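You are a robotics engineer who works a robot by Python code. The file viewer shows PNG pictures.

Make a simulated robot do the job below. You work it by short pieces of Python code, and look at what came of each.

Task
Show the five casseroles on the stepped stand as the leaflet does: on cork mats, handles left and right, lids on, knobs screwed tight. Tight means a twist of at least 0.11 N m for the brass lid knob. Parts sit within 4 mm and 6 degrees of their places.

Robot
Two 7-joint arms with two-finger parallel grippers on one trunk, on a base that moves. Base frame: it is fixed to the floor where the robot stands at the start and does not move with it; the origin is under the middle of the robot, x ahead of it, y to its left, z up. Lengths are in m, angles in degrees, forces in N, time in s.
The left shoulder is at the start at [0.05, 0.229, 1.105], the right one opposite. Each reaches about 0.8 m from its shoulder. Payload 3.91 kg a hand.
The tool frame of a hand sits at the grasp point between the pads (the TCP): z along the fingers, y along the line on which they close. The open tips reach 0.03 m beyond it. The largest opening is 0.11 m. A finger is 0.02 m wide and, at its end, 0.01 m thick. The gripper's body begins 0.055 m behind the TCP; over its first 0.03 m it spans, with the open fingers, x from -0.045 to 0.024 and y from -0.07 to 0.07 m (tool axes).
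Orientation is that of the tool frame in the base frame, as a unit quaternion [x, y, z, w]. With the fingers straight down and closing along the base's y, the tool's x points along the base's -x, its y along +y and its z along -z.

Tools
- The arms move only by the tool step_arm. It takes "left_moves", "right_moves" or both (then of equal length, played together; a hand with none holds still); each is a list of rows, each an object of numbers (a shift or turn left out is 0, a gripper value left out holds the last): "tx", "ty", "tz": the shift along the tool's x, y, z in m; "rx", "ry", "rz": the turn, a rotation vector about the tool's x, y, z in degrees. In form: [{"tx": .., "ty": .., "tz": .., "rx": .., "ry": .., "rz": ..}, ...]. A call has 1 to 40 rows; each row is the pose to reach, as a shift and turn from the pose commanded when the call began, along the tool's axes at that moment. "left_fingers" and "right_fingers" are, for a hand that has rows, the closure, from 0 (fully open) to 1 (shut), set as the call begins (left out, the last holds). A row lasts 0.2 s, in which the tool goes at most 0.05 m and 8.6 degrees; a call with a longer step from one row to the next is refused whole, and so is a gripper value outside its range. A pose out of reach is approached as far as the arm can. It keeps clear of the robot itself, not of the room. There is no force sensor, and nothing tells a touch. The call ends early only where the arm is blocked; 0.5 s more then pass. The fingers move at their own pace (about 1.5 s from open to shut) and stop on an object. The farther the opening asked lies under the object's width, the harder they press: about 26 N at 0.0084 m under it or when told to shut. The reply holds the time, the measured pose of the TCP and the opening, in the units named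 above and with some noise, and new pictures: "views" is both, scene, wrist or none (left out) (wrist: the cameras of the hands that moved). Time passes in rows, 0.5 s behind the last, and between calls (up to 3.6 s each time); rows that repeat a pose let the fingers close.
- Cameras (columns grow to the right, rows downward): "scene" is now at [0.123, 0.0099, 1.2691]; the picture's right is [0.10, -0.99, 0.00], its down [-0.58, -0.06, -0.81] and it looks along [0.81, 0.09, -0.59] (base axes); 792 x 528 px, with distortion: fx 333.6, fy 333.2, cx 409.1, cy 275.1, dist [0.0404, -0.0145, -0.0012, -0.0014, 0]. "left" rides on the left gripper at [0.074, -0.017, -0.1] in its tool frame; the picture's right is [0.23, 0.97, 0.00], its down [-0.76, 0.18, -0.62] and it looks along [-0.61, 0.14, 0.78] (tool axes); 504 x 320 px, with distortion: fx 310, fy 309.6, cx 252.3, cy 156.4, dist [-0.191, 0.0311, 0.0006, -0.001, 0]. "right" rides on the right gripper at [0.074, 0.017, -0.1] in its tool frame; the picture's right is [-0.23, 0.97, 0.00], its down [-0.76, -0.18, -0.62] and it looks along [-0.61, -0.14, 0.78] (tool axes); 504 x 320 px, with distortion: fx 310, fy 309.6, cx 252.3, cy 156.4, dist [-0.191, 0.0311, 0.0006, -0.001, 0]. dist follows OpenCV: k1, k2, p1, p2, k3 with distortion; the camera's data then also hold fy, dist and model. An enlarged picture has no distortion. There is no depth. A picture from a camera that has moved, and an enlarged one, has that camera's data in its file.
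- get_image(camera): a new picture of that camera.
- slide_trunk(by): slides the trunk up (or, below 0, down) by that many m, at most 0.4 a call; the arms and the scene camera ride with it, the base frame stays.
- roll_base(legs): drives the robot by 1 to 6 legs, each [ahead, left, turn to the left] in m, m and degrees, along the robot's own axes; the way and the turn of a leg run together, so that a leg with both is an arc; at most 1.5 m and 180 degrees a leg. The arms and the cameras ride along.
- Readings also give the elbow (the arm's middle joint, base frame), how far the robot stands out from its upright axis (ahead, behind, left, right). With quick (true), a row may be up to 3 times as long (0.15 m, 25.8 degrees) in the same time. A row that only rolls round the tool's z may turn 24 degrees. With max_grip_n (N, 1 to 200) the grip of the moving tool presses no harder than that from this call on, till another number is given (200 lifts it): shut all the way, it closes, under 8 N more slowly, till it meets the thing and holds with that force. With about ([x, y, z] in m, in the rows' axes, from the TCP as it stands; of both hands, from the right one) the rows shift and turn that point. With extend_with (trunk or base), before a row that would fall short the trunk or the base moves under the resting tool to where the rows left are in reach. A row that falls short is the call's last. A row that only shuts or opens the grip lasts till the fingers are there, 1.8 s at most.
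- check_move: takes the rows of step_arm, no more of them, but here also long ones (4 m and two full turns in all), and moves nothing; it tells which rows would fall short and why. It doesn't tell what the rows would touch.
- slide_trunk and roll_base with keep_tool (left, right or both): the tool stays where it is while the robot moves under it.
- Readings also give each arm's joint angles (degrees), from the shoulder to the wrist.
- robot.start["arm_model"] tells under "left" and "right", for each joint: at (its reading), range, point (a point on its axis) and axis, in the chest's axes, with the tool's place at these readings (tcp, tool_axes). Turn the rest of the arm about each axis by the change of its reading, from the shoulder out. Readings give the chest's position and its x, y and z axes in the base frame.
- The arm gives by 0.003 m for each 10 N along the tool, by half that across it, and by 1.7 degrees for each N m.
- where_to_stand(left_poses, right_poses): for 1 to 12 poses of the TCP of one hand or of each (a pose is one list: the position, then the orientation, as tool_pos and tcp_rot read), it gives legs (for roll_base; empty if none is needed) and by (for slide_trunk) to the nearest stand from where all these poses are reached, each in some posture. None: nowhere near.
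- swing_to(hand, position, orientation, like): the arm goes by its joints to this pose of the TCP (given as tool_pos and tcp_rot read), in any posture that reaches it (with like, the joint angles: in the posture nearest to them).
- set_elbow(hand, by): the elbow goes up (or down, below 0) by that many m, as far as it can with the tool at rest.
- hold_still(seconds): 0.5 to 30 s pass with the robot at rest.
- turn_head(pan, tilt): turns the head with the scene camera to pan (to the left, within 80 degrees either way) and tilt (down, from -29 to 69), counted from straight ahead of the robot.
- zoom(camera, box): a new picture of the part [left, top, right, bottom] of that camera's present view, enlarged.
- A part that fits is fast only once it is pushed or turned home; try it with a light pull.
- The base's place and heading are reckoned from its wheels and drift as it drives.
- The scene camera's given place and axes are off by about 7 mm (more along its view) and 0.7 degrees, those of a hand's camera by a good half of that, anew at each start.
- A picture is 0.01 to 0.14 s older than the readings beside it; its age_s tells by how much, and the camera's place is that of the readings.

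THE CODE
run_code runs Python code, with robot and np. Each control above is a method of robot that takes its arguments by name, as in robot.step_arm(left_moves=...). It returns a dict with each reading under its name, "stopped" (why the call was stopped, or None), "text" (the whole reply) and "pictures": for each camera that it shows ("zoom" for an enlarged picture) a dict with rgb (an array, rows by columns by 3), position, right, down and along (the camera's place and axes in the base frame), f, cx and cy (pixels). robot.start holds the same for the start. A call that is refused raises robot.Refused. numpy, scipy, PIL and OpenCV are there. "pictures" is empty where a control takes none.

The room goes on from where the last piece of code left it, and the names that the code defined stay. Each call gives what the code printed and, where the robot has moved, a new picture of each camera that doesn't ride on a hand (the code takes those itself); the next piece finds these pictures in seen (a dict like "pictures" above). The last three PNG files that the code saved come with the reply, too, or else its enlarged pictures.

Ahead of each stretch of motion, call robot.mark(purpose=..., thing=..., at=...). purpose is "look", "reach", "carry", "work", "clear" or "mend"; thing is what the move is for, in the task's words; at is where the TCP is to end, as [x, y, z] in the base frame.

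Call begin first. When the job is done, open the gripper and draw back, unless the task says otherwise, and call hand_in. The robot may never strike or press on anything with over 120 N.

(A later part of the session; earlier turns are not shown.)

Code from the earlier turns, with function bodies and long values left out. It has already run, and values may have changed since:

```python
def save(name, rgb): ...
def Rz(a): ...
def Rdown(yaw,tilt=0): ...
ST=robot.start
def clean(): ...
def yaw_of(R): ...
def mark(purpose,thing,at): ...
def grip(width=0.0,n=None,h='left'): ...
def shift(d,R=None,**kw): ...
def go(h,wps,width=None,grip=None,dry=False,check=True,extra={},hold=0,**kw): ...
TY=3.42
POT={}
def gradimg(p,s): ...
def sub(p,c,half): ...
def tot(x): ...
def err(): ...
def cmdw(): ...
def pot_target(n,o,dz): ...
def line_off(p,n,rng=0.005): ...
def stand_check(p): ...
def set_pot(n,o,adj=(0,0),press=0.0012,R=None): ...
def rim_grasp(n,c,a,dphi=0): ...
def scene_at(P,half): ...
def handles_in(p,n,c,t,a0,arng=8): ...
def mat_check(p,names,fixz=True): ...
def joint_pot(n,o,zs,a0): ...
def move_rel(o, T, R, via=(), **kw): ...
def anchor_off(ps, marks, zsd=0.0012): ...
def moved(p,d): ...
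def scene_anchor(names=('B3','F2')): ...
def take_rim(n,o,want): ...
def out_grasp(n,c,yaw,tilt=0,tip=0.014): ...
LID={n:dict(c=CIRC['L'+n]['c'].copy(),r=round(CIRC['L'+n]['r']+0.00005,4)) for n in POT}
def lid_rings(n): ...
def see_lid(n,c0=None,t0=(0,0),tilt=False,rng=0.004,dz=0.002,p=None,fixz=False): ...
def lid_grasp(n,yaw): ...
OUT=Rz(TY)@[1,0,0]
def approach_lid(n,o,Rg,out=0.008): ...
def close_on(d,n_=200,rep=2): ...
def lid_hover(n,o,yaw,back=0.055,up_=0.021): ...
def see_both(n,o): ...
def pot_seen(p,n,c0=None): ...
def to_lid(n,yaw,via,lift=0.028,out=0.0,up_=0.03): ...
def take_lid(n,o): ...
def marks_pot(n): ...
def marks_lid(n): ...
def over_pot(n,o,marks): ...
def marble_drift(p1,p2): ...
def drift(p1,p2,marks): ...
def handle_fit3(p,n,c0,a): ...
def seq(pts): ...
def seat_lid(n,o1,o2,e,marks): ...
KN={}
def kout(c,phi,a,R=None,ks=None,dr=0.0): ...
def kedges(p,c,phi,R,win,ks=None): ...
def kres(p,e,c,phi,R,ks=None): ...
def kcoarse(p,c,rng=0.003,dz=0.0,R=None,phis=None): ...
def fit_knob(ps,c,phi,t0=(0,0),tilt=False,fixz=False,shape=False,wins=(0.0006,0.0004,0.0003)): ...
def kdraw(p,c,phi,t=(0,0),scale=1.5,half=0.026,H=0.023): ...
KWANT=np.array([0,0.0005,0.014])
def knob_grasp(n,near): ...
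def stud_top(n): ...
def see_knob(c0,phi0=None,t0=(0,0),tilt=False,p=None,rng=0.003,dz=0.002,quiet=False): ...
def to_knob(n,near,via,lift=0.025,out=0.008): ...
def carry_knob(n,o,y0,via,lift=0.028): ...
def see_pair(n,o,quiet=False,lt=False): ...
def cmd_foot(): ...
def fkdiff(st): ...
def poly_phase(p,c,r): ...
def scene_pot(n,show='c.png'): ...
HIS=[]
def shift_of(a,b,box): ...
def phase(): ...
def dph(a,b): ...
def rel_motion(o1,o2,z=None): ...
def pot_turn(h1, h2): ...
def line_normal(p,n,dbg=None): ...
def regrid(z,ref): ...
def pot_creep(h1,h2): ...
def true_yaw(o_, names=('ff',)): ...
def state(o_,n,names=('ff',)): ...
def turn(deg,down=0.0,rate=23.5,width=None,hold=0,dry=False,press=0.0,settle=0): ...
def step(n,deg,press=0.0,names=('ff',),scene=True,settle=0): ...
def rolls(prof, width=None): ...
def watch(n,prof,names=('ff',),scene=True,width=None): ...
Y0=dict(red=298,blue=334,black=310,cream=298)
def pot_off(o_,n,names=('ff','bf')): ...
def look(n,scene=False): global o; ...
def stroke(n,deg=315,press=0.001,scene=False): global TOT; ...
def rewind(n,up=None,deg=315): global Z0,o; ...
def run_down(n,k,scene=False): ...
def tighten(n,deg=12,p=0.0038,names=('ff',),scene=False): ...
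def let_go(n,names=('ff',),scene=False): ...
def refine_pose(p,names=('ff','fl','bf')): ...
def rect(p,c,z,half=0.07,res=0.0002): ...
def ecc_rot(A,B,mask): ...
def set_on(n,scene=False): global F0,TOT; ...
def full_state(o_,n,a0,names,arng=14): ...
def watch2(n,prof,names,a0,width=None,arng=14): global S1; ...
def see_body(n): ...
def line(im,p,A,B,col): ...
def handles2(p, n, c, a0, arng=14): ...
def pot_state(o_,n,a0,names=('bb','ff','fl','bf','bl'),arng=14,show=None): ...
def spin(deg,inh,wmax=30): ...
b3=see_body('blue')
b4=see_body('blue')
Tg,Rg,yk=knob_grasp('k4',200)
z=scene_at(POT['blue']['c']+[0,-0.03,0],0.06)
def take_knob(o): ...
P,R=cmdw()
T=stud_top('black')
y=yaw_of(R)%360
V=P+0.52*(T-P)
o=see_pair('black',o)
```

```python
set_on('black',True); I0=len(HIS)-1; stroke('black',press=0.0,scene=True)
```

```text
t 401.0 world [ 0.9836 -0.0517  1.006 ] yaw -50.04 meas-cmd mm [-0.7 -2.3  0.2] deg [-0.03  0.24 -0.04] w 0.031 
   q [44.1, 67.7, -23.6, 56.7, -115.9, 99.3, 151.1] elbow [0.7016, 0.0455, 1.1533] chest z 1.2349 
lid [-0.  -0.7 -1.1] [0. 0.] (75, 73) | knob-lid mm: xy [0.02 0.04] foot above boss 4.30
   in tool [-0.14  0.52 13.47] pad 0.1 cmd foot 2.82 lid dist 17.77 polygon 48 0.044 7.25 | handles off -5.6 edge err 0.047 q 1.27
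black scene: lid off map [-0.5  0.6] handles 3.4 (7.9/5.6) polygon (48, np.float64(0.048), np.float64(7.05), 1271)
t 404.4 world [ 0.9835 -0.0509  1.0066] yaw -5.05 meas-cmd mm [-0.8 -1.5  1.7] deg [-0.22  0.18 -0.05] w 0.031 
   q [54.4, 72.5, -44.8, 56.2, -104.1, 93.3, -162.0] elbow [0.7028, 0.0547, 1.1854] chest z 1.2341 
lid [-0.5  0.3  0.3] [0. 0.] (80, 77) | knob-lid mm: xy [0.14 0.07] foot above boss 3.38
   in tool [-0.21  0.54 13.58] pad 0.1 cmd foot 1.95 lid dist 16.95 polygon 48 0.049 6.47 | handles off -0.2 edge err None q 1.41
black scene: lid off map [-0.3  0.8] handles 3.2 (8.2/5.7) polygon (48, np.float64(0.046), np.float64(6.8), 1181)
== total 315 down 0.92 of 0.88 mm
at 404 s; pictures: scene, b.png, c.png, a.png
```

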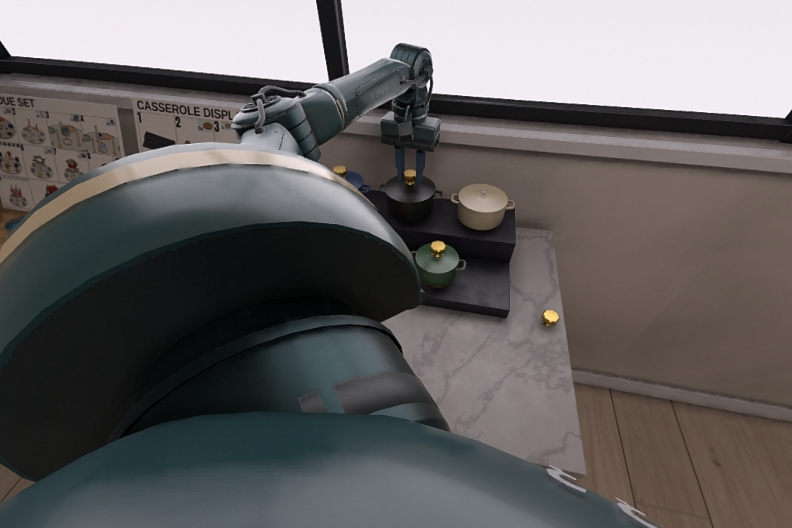

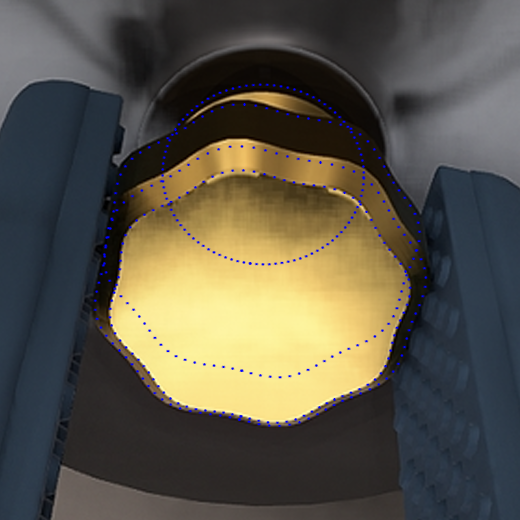

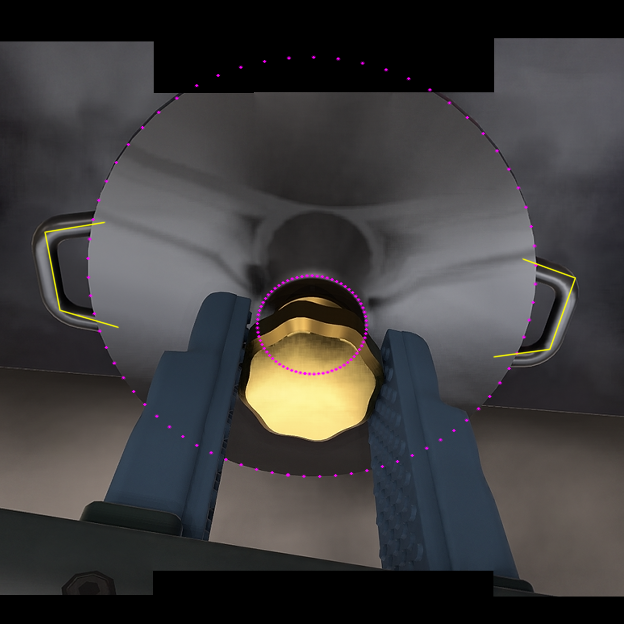

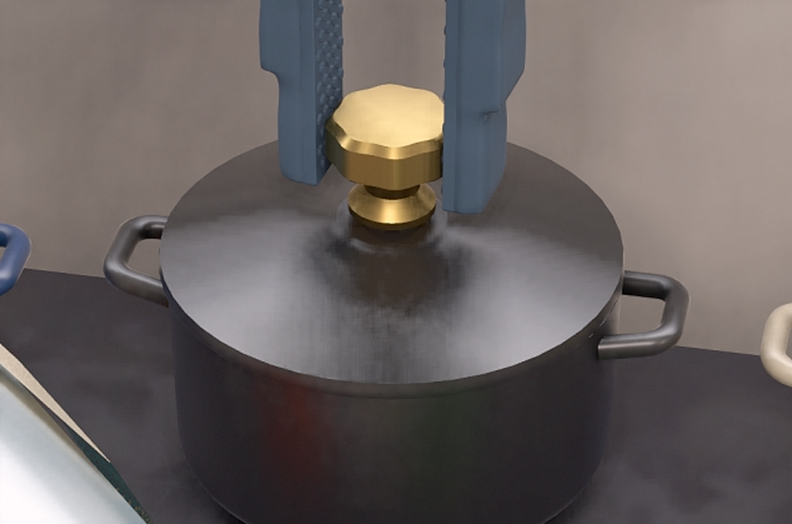

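```python
def run_down(n,k,scene=False):
    for i in range(k):
        rewind(n); stroke(n,press=0.0014,scene=scene)
        assert abs((F0-o['e'][2])*1000-TOT/360)<0.35 and abs(HIS[-1]['zs'][2]-TY)<3
run_down('black',3,True)
```

```text
t 408.5 world [ 0.9845 -0.0503  1.0056] yaw -49.63 meas-cmd mm [ 0.3 -0.9 -0.3] deg [-0.1   0.01  0.37] w 0.0442 
   q [44.2, 67.9, -24.1, 56.9, -115.6, 99.2, 151.7] elbow [0.7018, 0.0456, 1.1558] chest z 1.2325 
lid [1.1 0.5 0.5] [0. 0.] (78, 76) | knob-lid mm: xy [-0.11  0.13] foot above boss 3.44
   open: in tool [-0.24  0.48 12.32] pad -0.3
t 409.3 world [ 0.9839 -0.0504  1.005 ] yaw -50.02 meas-cmd mm [-0.4 -1.  -0.9] deg [-0.09 -0.02 -0.02] w 0.0308 
   q [44.3, 67.8, -24.1, 56.8, -115.6, 99.2, 151.3] elbow [0.7021, 0.0454, 1.1556] chest z 1.2325 
t 412.7 world [ 0.9837 -0.0507  1.0042] yaw -5.00 meas-cmd mm [-0.5 -1.3  0.6] deg [-0.04 -0.1  -0.  ] w 0.0308 
   q [54.0, 72.9, -44.9, 57.1, -104.0, 93.0, -161.5] elbow [0.7011, 0.0571, 1.183] chest z 1.2325 
lid [-0.   0.7 -0.1] [0. 0.] (79, 78) | knob-lid mm: xy [-0.14 -0.01] foot above boss 2.56
   in tool [-0.01  0.54 12.38] pad -0.1 cmd foot 1.16 lid dist 14.95 polygon 48 0.050 6.31 | handles off -0.4 edge err None q 1.36
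black scene: lid off map [-1.   0.6] handles 2.8 (8.2/5.9) polygon (48, np.float64(0.042), np.float64(6.47), 1178)
== total 630 down 1.73 of 1.75 mm
t 416.8 world [ 0.9849 -0.0505  1.007 ] yaw -49.78 meas-cmd mm [ 0.7 -1.1  1.3] deg [-0.1  -0.28  0.22] w 0.0442 
   q [43.9, 67.8, -23.7, 56.9, -115.7, 98.9, 151.4] elbow [0.7022, 0.0501, 1.1562] chest z 1.2328 
lid [1.  0.2 1.5] [0. 0.] (82, 80) | knob-lid mm: xy [-0.15  0.  ] foot above boss 2.53
   open: in tool [ 0.02 -0.18 13.65] pad -0.1
t 417.6 world [ 0.9848 -0.0508  1.0069] yaw -49.91 meas-cmd mm [ 0.5 -1.4  1.2] deg [-0.1  -0.31  0.09] w 0.031 
   q [43.8, 67.8, -23.7, 57.0, -115.6, 98.9, 151.4] elbow [0.7022, 0.0501, 1.1562] chest z 1.2328 
t 421.1 world [ 0.9842 -0.0509  1.0044] yaw -5.17 meas-cmd mm [-0.1 -1.5  1. ] deg [ 0.14 -0.16 -0.17] w 0.031 
   q [53.9, 72.9, -44.9, 57.0, -104.2, 92.9, -161.6] elbow [0.7023, 0.0589, 1.1824] chest z 1.2328 
lid [ 0.3  0.6 -0.1] [0. 0.] (80, 77) | knob-lid mm: xy [-0.2  -0.04] foot above boss 1.65
   in tool [ 0.19  0.55 13.61] pad -0.3 cmd foot 0.25 lid dist 15.26 polygon 48 0.052 5.89 | handles off -0.2 edge err None q 1.30
black scene: lid off map [-0.5  1. ] handles 2.6 (7.8/5.5) polygon (48, np.float64(0.044), np.float64(6.21), 1182)
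== total 945 down 2.65 of 2.62 mm
t 425.2 world [ 0.9841 -0.0508  1.004 ] yaw -49.88 meas-cmd mm [-0.2 -1.4 -0.3] deg [-0.09 -0.14  0.12] w 0.0444 
   q [44.0, 67.9, -24.2, 56.8, -115.4, 98.6, 151.5] elbow [0.6998, 0.0469, 1.1554] chest z 1.2325 
lid [ 0.   0.1 -0.3] [0. 0.] (80, 78) | knob-lid mm: xy [-0.02  0.03] foot above boss 1.67
   open: in tool [ 0.17  0.   13.28] pad -0.5
t 425.9 world [ 0.9839 -0.051   1.004 ] yaw -49.88 meas-cmd mm [-0.4 -1.6 -0.3] deg [-0.06 -0.14  0.12] w 0.0311 
   q [44.0, 67.9, -24.2, 56.9, -115.4, 98.6, 151.6] elbow [0.6998, 0.0469, 1.1554] chest z 1.2325 
t 429.3 world [ 0.9834 -0.0511  1.0037] yaw -4.85 meas-cmd mm [-0.8 -1.7  1.7] deg [ 0.13 -0.1   0.15] w 0.0311 
   q [54.0, 72.8, -45.1, 56.9, -104.2, 92.8, -161.4] elbow [0.7013, 0.0572, 1.1812] chest z 1.2325 
lid [-0.7  0.3  0.4] [0. 0.] (79, 77) | knob-lid mm: xy [-0.13  0.02] foot above boss 0.83
   in tool [ 0.28  0.56 13.15] pad -0.7 cmd foot -0.61 lid dist 13.98 polygon 48 0.048 5.27 | handles off -2.0 edge err None q 1.28
black scene: lid off map [-0.7  1. ] handles 2.2 (7.7/5.5) polygon (48, np.float64(0.046), np.float64(6.08), 1136)
== total 1260 down 3.47 of 3.50 mm
at 429 s; pictures: scene, b.png, c.png, a.png
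```

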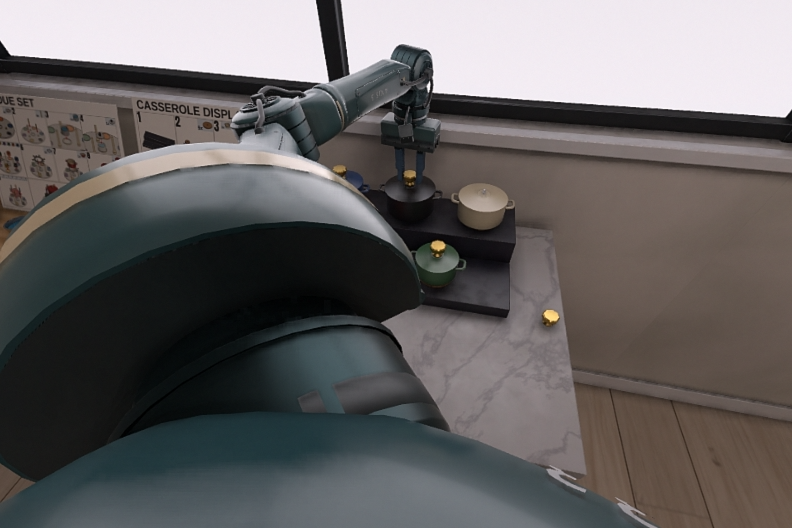

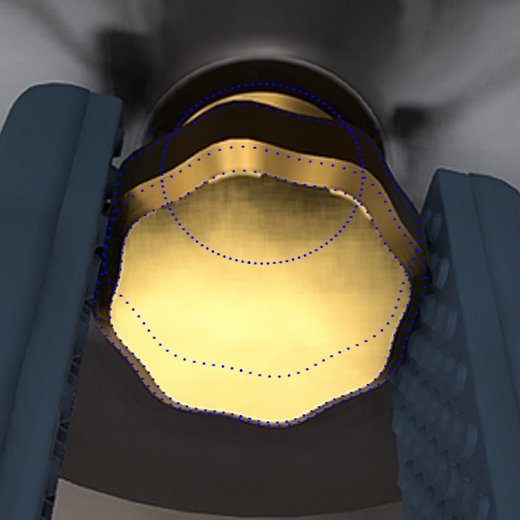

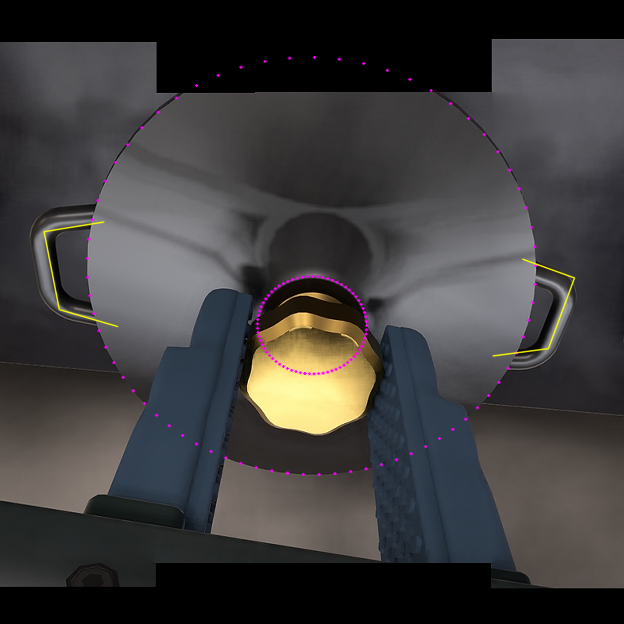

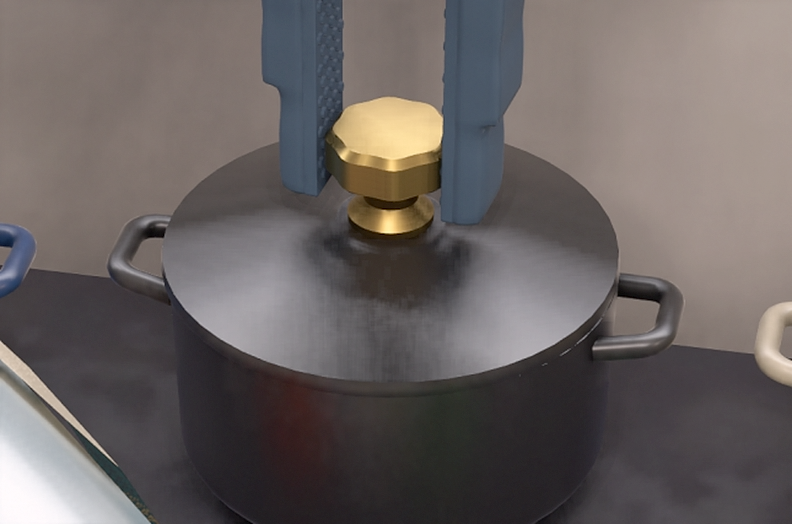

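```python
def edge_yaws(o_,names=('ff','bf','bb')):
    out={}
    for k in names:
        t=true_yaw(o_,(k,))
        if t and t[2][0]>60 and t[2][1]<0.25: out[k]=t[0]
    return out
def lag(o_):
    c=yaw_of(cmdw()[1]); return {k:round((v-(90-TY)-c+180)%360-180,2) for k,v in edge_yaws(o_).items()}
def scene_state():
    h=HIS[-1]; return h['zs'][2]-TY,poly_phase(h['zs'][0],h['zs'][1],LID[h['n']]['r'])[2]
def near_seat(n,deg,P=0.0066):
    global TOT
    k=int(np.ceil(deg/23.5)); st=np.r_[0.5,np.ones(k-1),0.45,0.05,0]; s=np.cumsum(st)/st.sum(); m=len(s)
    pr=np.interp(np.arange(m),[-1,1,m-5,m-2],[0,0.0014,0.0014,P])
    mark('work','brass lid knob',cmdw()[0]-[0,0,deg/360000])
    rolls([(deg*a,deg*a/360000+p) for a,p in zip(s,pr)]); TOT+=deg; look(n,True); print('== total',TOT,'lag',lag(o),'pot, lid',np.round(scene_state(),2))
def more(n,deg):
    global TOT
    k=max(2,int(np.ceil(deg/7))); st=np.r_[np.ones(k),0.15,0]; s=np.cumsum(st)/st.sum()
    rolls([(deg*a,0) for a in s]); TOT+=deg; look(n,True); print('== total',TOT,'lag',lag(o),'pot, lid',np.round(scene_state(),2))
rewind('black',deg=225)
near_seat('black',146)
```

```text
t 432.6 world [ 0.982  -0.0489  1.0036] yaw -139.74 meas-cmd mm [-2.3  0.5  0.2] deg [0.05 0.03 0.26] w 0.044 
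   q [47.7, 70.3, -32.8, 56.7, -110.2, 96.2, 62.6] elbow [0.7027, 0.0526, 1.167] chest z 1.2326 
lid [-1.9  0.9 -0. ] [0. 0.] (82, 72) | knob-lid mm: xy [-0.01  0.01] foot above boss 0.69
   open: in tool [-0.57  0.88 13.57] pad -0.6
t 433.3 world [ 0.9833 -0.0504  1.0047] yaw -139.92 meas-cmd mm [-1.  -1.   1.3] deg [-0.01 -0.04  0.08] w 0.0308 
   q [47.8, 70.3, -32.9, 56.7, -110.2, 96.2, 62.5] elbow [0.7027, 0.0526, 1.167] chest z 1.2326 
t 435.4 world [ 0.9837 -0.0505  1.003 ] yaw 73.85 meas-cmd mm [-0.5 -1.1  6.6] deg [-0.25 -0.33 -0.15] w 0.0308 
   q [52.0, 72.1, -41.6, 56.5, -105.4, 93.3, -83.2] elbow [0.7025, 0.0558, 1.178] chest z 1.2331 
lid [-0.4  0.7 -0.2] [0. 0.] (72, 65) | knob-lid mm: xy [-0.14  0.13] foot above boss 0.23
   in tool [-0.51  0.54 13.59] pad -0.6 cmd foot -6.31 lid dist 13.82 polygon 48 0.049 5.54 | handles off -4.6 edge err -0.326 q 1.21
black scene: lid off map [-0.8  1. ] handles 2.2 (7.9/5.4) polygon (48, np.float64(0.047), np.float64(5.85), 1241)
== total 1406 lag {'ff': np.float64(0.18)} pot, lid [-1.2   5.85]
at 435 s; pictures: scene, b.png, c.png, a.png
```

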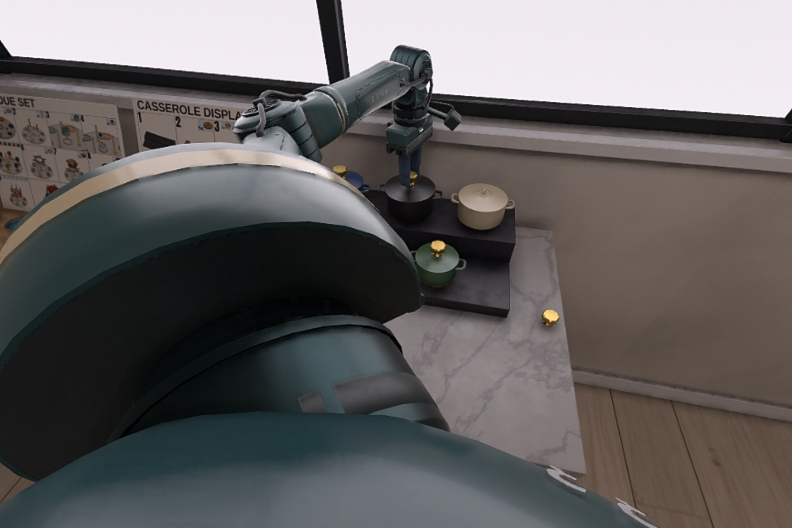

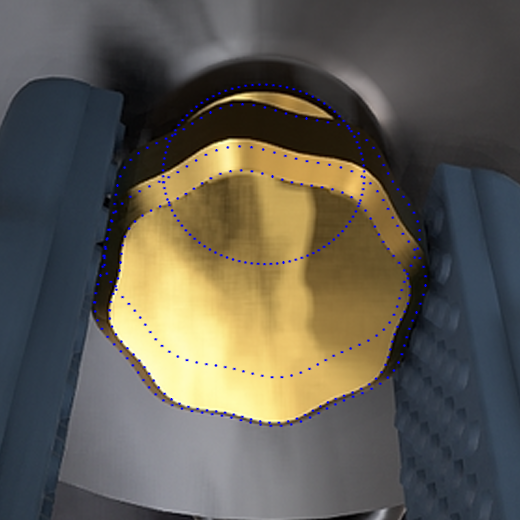

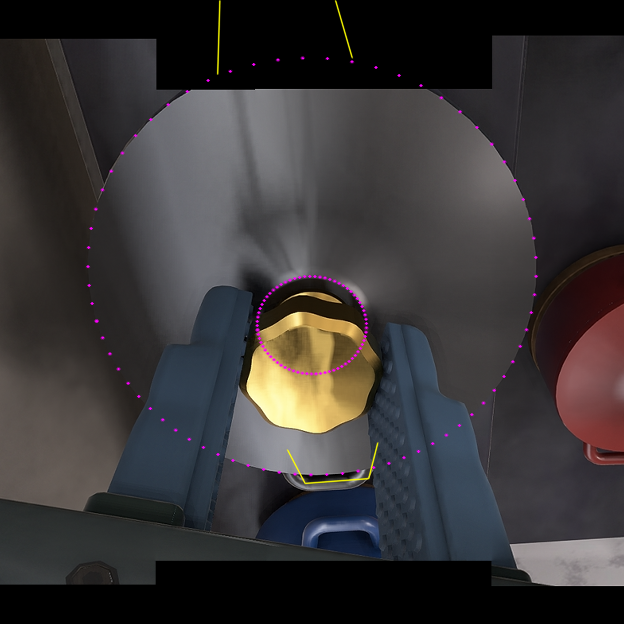

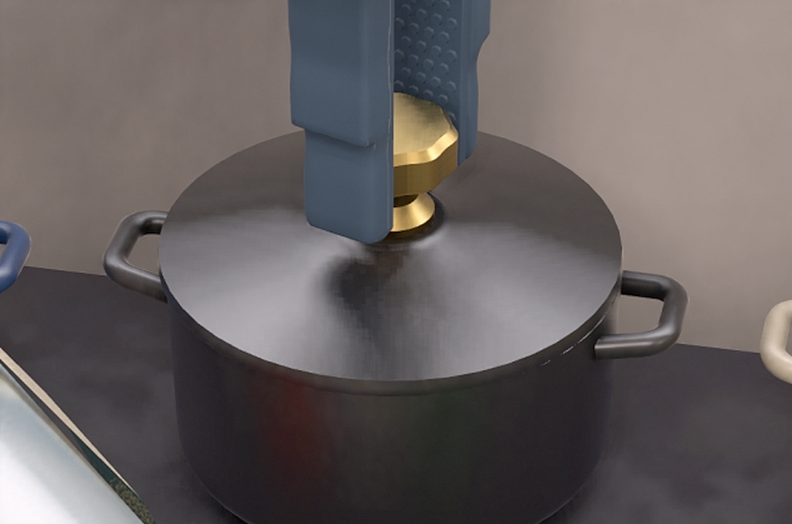

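```python
more('black',20)
```

```text
t 436.5 world [ 0.9852 -0.0494  1.0019] yaw 54.20 meas-cmd mm [1.  0.1 5.6] deg [-0.13 -0.21  0.2 ] w 0.0308 
   q [52.7, 72.2, -42.6, 56.3, -105.1, 93.2, -102.9] elbow [0.7016, 0.0543, 1.1779] chest z 1.233 
lid [ 1.1  2.1 -1.1] [0. 0.] (74, 68) | knob-lid mm: xy [0.03 0.08] foot above boss 0.24
   in tool [-0.5   0.54 13.52] pad -0.7 cmd foot -6.31 lid dist 13.75 polygon 48 0.045 5.28 | handles off 1.8 edge err -0.188 q 1.48
black scene: lid off map [-0.4  1.1] handles 2.0 (7.9/5.5) polygon (48, np.float64(0.04), np.float64(5.67), 1072)
== total 1426 lag {'ff': np.float64(0.39), 'bf': np.float64(0.47), 'bb': np.float64(0.73)} pot, lid [-1.4   5.67]
at 437 s; pictures: scene, b.png, c.png, a.png
```

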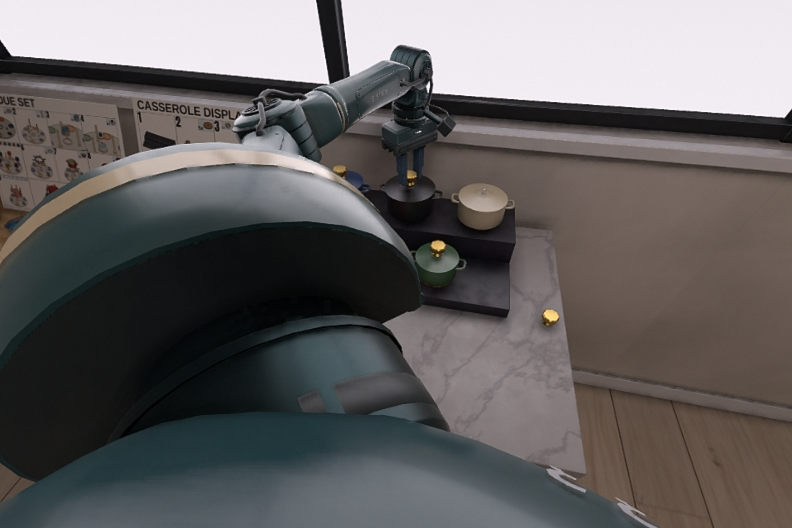

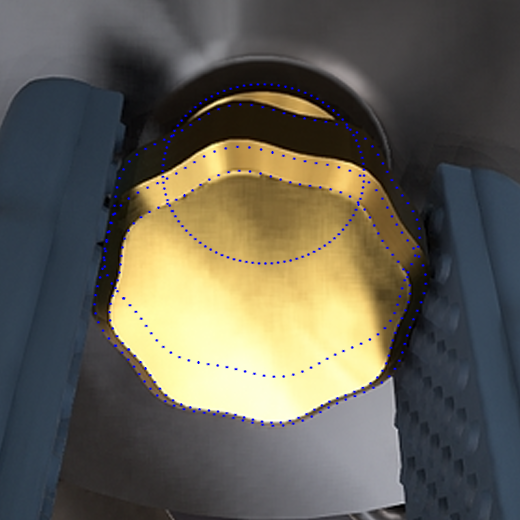

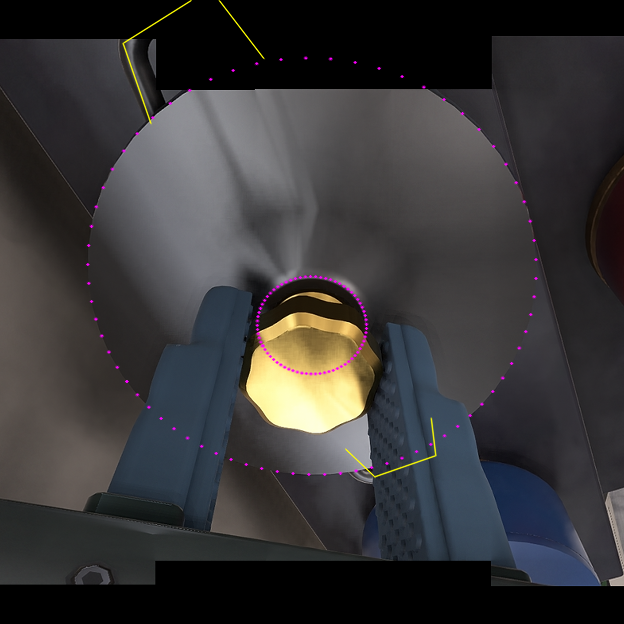

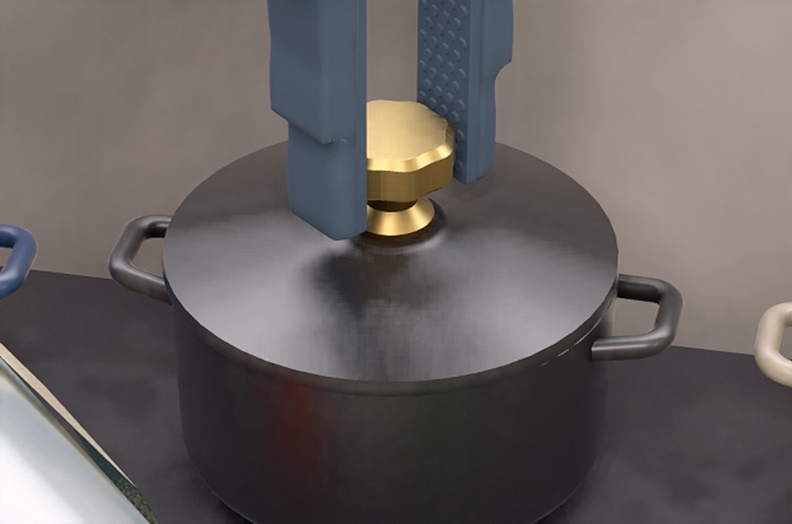

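```python
more('black',9)
```

```text
t 437.4 world [ 0.9842 -0.0507  1.0027] yaw 45.46 meas-cmd mm [ 0.  -1.3  6.3] deg [-0.17 -0.38  0.46] w 0.0308 
   q [52.5, 72.5, -42.9, 56.9, -104.7, 92.9, -111.3] elbow [0.7011, 0.0563, 1.1812] chest z 1.233 
lid [ 0.4  0.7 -0.4] [0. 0.] (76, 75) | knob-lid mm: xy [-0.15  0.05] foot above boss 0.24
   in tool [-0.48  0.52 13.48] pad -0.5 cmd foot -6.31 lid dist 13.72 polygon 48 0.045 5.17 | handles off -7.8 edge err -0.072 q 1.31
black scene: lid off map [-0.6  1.1] handles 1.6 (8.1/5.6) polygon (48, np.float64(0.048), np.float64(5.38), 1179)
== total 1435 lag {'ff': np.float64(0.53), 'bf': np.float64(0.61), 'bb': np.float64(0.83)} pot, lid [-1.8   5.38]
at 437 s; pictures: scene, b.png, c.png, a.png
```

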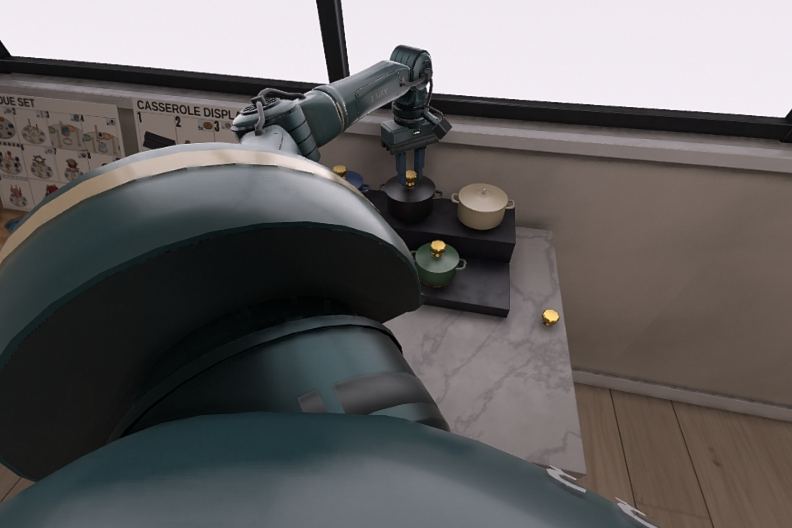

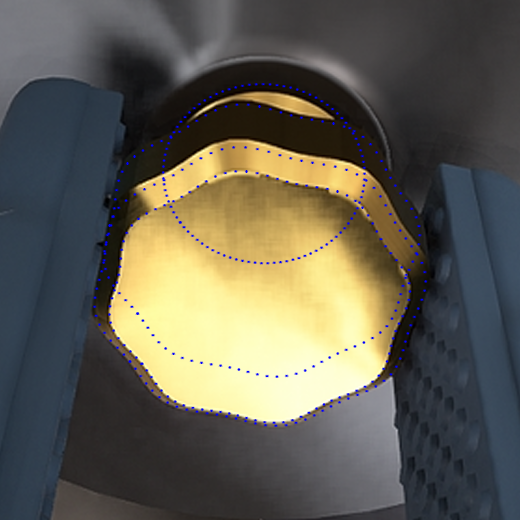

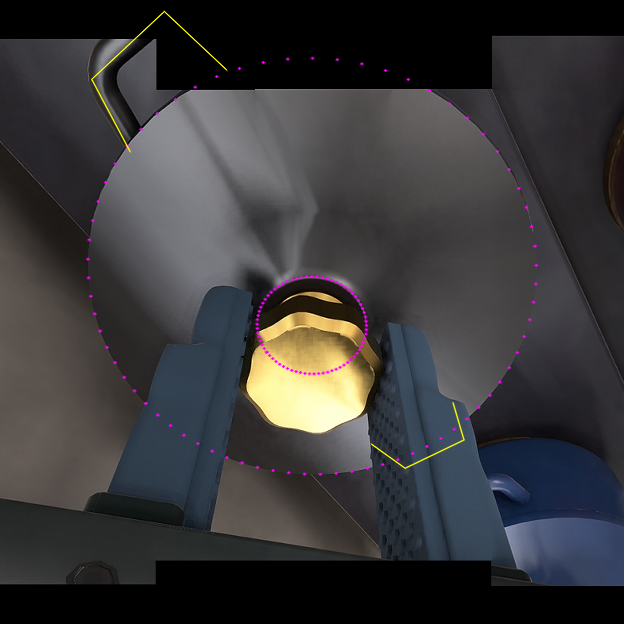

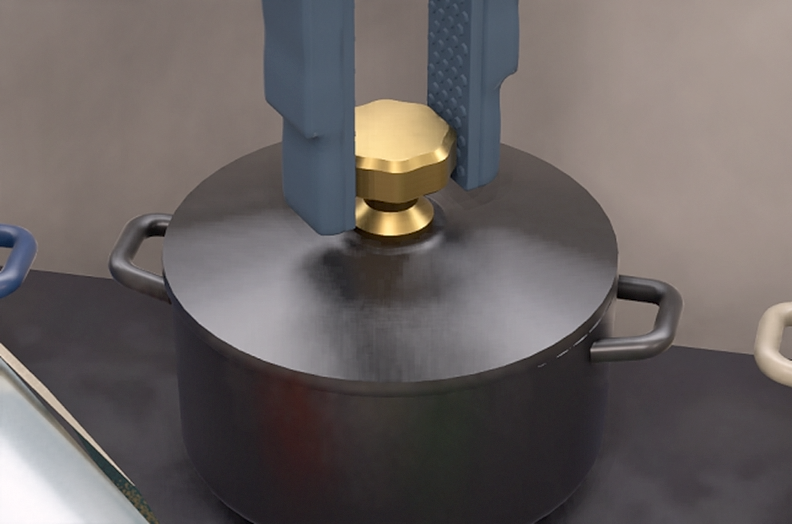

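```python
more('black',4)
def let_go(n):
    up=o['e'][2]-cmd_foot(); mark('clear','brass lid knob',cmdw()[0]+[0,0,up]); e0=edge_yaws(o); q0=ST['left_joint angles'][6]
    rolls([(0,-up)]*3,width=0.048); look(n,True); e1=edge_yaws(o)
    print('spring-back',{k:round(e0[k]-e1[k],2) for k in e0 if k in e1},'q7',round(q0-ST['left_joint angles'][6],1),'pot, lid',np.round(scene_state(),2))
L=lag(o)
if L.get('ff',0)>0.55: let_go('black')
```

```text
t 438.3 world [ 0.9852 -0.0506  1.0036] yaw 41.24 meas-cmd mm [ 0.9 -1.2  7.2] deg [-0.08 -0.06  0.24] w 0.0308 
   q [53.2, 72.1, -43.2, 56.0, -105.0, 93.3, -115.8] elbow [0.6998, 0.0545, 1.1779] chest z 1.2329 
lid [1.  0.9 0.5] [0. 0.] (73, 70) | knob-lid mm: xy [ 0.2  -0.03] foot above boss 0.26
   in tool [-0.49  0.54 13.48] pad -0.7 cmd foot -6.31 lid dist 13.75 polygon 48 0.044 4.27 | handles off 2.2 edge err -0.257 q 1.74
black scene: lid off map [-0.1  1. ] handles 0.8 (7.9/5.5) polygon (48, np.float64(0.044), np.float64(4.35), 1121)
== total 1439 lag {'bf': np.float64(0.5), 'bb': np.float64(0.69)} pot, lid [-2.6   4.35]
at 438 s; pictures: scene, b.png, c.png, a.png
```

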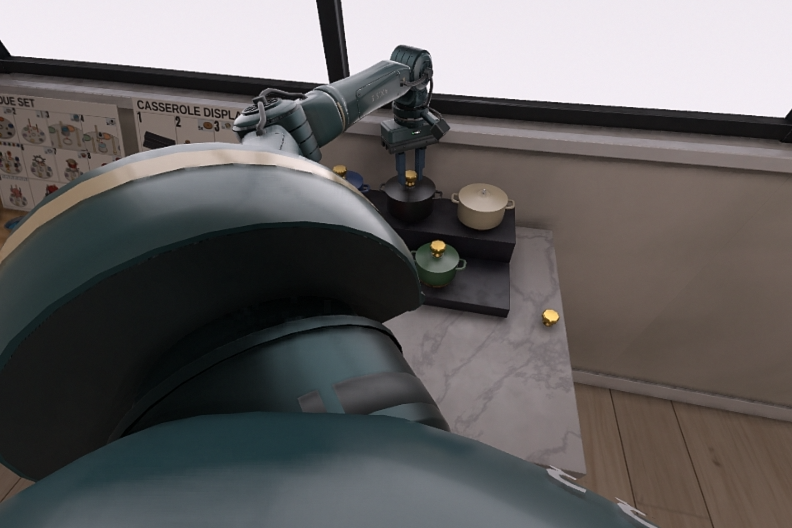

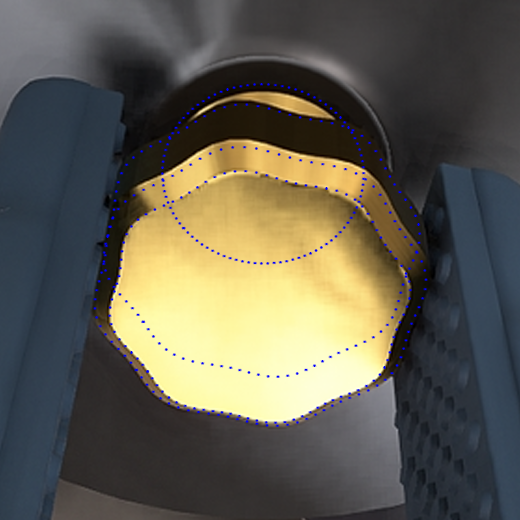

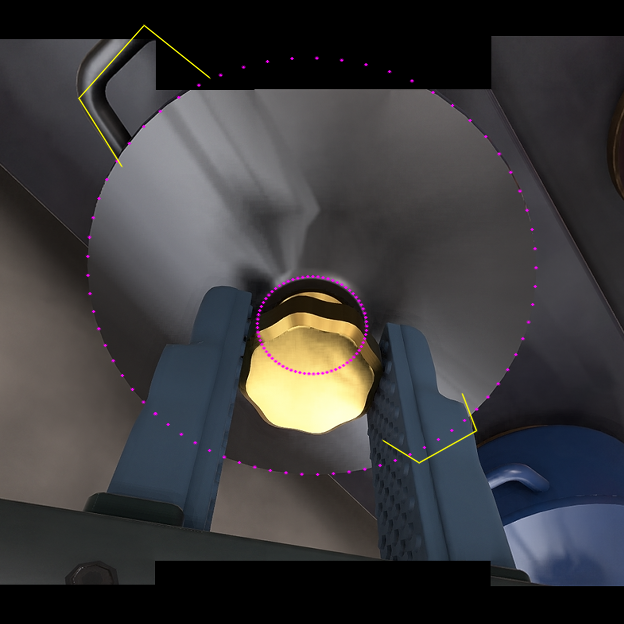

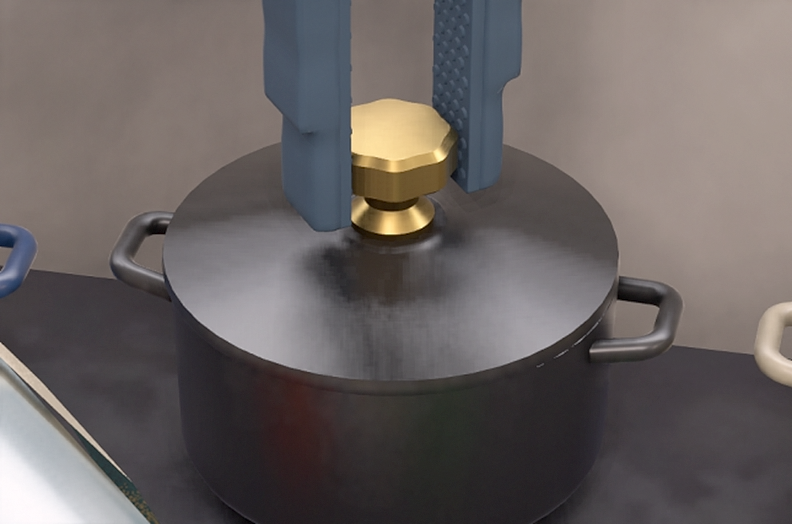

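```python
let_go('black')
```

```text
t 439.0 world [ 0.9836 -0.0504  1.0048] yaw 40.87 meas-cmd mm [-0.6 -1.   1.9] deg [ 0.01 -0.14 -0.13] w 0.0481 
   q [52.9, 72.5, -43.2, 57.0, -104.7, 93.3, -115.7] elbow [0.7016, 0.056, 1.1784] chest z 1.2331 
lid [-0.2  1.5  1.8] [0. 0.] (75, 73) | knob-lid mm: xy [-0.06 -0.11] foot above boss 0.27
   in tool [-0.78  0.69 13.41] pad -0.2 cmd foot 0.26 lid dist 13.67 polygon 48 0.044 4.44 | handles off 1.0 edge err 0.066 q 1.58
black scene: lid off map [-0.  1.] handles 0.4 (8.0/5.6) polygon (48, np.float64(0.054), np.float64(4.18), 1131)
spring-back {'bf': 0.69, 'bb': 0.72} q7 -0.1 pot, lid [-3.    4.18]
at 439 s; pictures: scene, b.png, c.png, a.png
```

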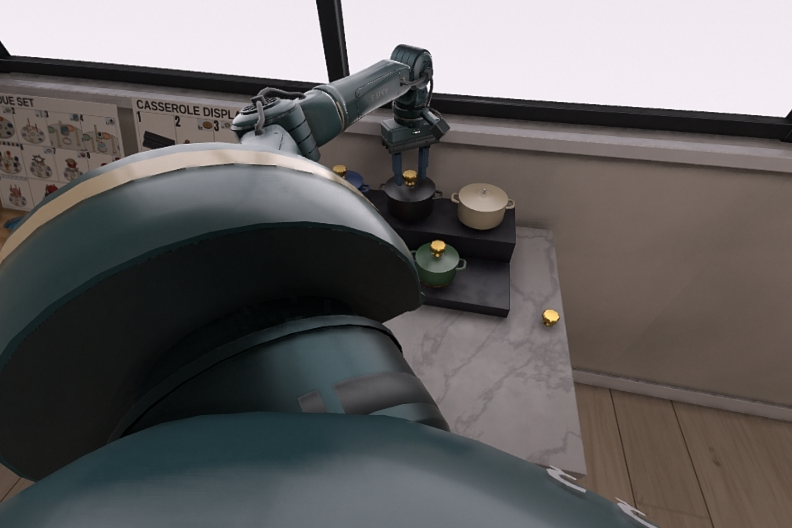

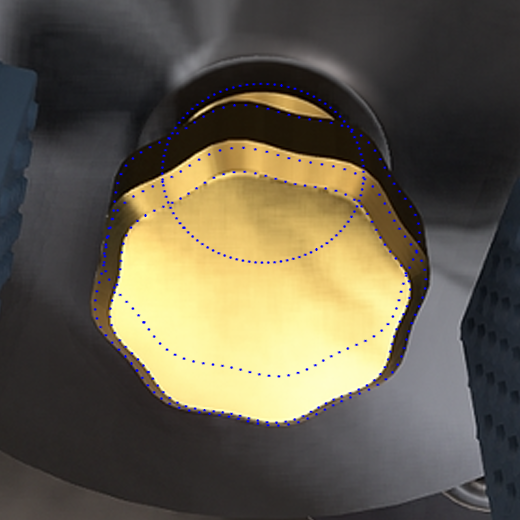

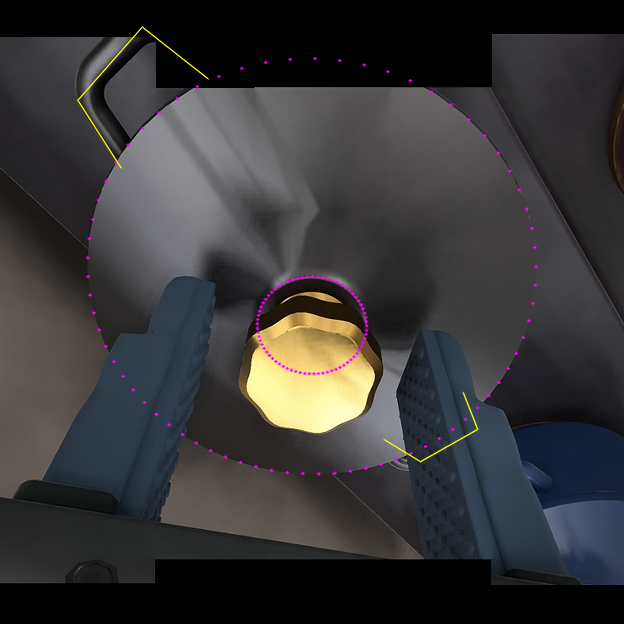

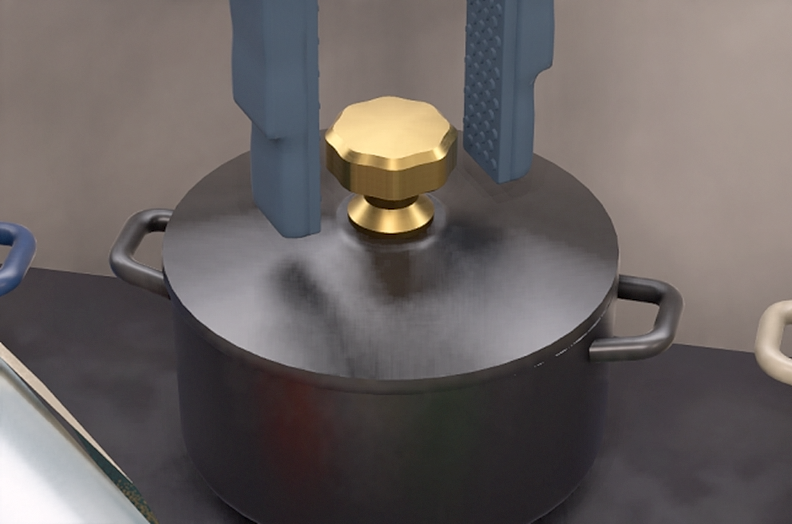

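```python
Tg,Rg,yk=knob_grasp('k5',196); P,R=cmdw(); y=yaw_of(R)
V=P+0.55*(Tg-P); V[2]=1.022
o=to_knob('k5',196,[(V,Rdown(y+0.5*(yk-y)),0.08)],lift=0.034)
```

```text
t 444.6 world [ 0.8007 -0.3946  0.8586] yaw -163.48 meas-cmd mm [-2.2  1.4  0.7] deg [0.04 0.14 0.2 ] w 0.0481 
   q [42.8, 30.9, -42.2, 73.4, -132.4, 93.6, 84.4] elbow [0.6786, -0.1185, 1.0443] chest z 1.2336 
knob [ 0.8022 -0.3956  0.8249] tilt [0. 0.] flat-pad -0.3 (127, 126) in tool mm [ 1.24  1.42 33.71]
at 445 s; pictures: scene, a.png, b.png
```

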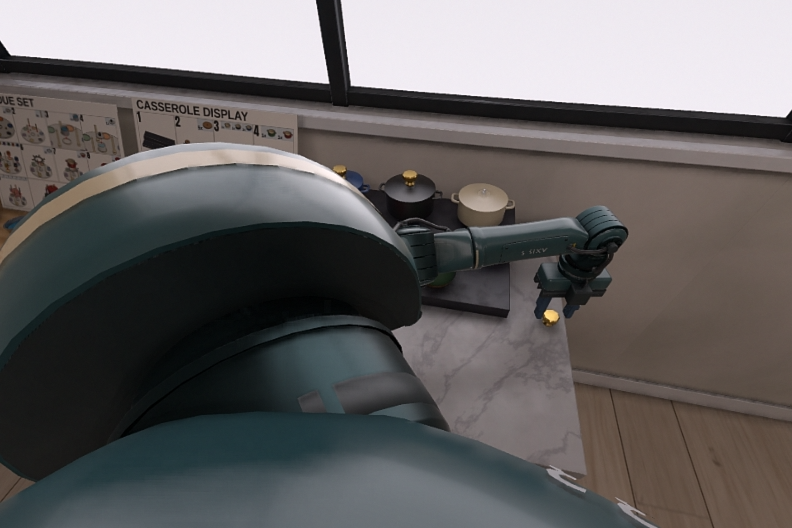

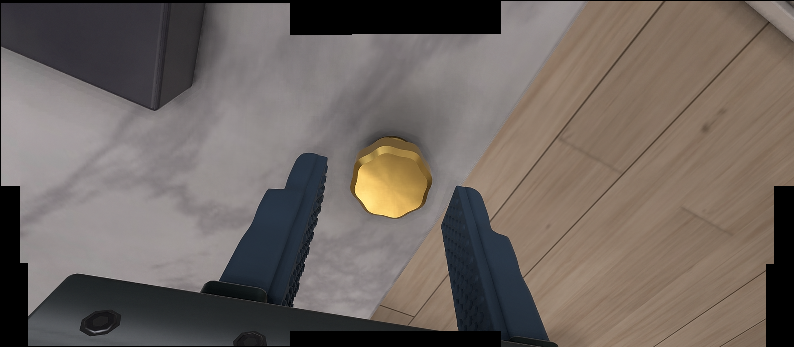

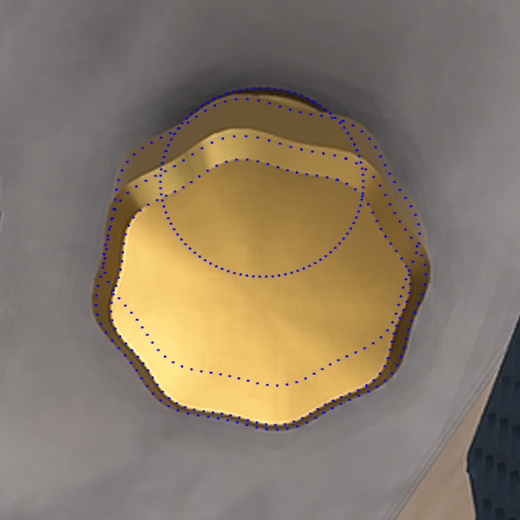

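```python
o=take_knob(o)
P,R=cmdw(); T=stud_top('cream'); y=yaw_of(R)%360
V=P+0.42*(T-P); V[2]=1.018
carry_knob('cream',o,Y0['cream'],[(V,Rdown(y+0.55*(Y0['cream']-y)),0.07)])
o=see_pair('cream',o); Z0=cmdw()[0][2]-o['e'][2]; look('cream',True)
```

```text
t 445.8 world [ 0.8031 -0.3974  0.838 ] yaw -164.04 meas-cmd mm [-1.2 -0.8 -0.2] deg [ 0.17  0.15 -0.04] w 0.0481 
   q [42.4, 29.8, -43.1, 70.0, -133.1, 90.6, 82.6] elbow [0.6746, -0.1255, 1.0383] chest z 1.2336 
knob [ 0.8025 -0.3977  0.8239] tilt [0. 0.] flat-pad 0.2 (127, 126) in tool mm [-0.64  0.22 14.05]
t 446.6 world [ 0.8031 -0.3974  0.8379] yaw -164.04 meas-cmd mm [-1.2 -0.8 -0.4] deg [ 0.16  0.14 -0.05] w 0.0308 
   q [42.4, 29.8, -43.1, 70.0, -133.1, 90.6, 82.6] elbow [0.6746, -0.1255, 1.0383] chest z 1.2336 
knob [ 0.8026 -0.398   0.8243] tilt [ 0.08 -0.04] flat-pad 0.3 (127, 125) in tool mm [-0.63  0.54 13.59]
t 450.4 world [ 0.9934 -0.2162  1.0122] yaw -61.98 meas-cmd mm [-1.1 -1.3 -0.5] deg [-0.01 -0.06  0.02] w 0.0308 
   q [64.9, 47.5, -36.7, 46.2, -126.2, 101.0, 148.9] elbow [0.7344, -0.0733, 1.1526] chest z 1.2345 
knob [ 0.9942 -0.2165  0.9986] tilt [0. 0.] flat-pad 0.1 (123, 122) in tool mm [-0.63  0.54 13.57]
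lid [-2.1 -1.6 -0.4] [0. 0.] (84, 82) | knob-lid mm: xy [1.   0.27] foot above boss 13.95
lid [-2.1 -1.6 -0.4] [0. 0.] (84, 82) | knob-lid mm: xy [0.99 0.27] foot above boss 13.95
   in tool [-0.63  0.54 13.56] pad 0.1 cmd foot 13.95 lid dist 27.51 polygon 48 0.045 6.24 | handles off -2.8 edge err -0.087 q 2.07
cream scene: lid off map [-1.1 -0.6] handles 3.2 (11.9/6.8) polygon (48, np.float64(0.042), np.float64(5.98), 1261)
at 450 s; pictures: scene, b.png, c.png, a.png
```

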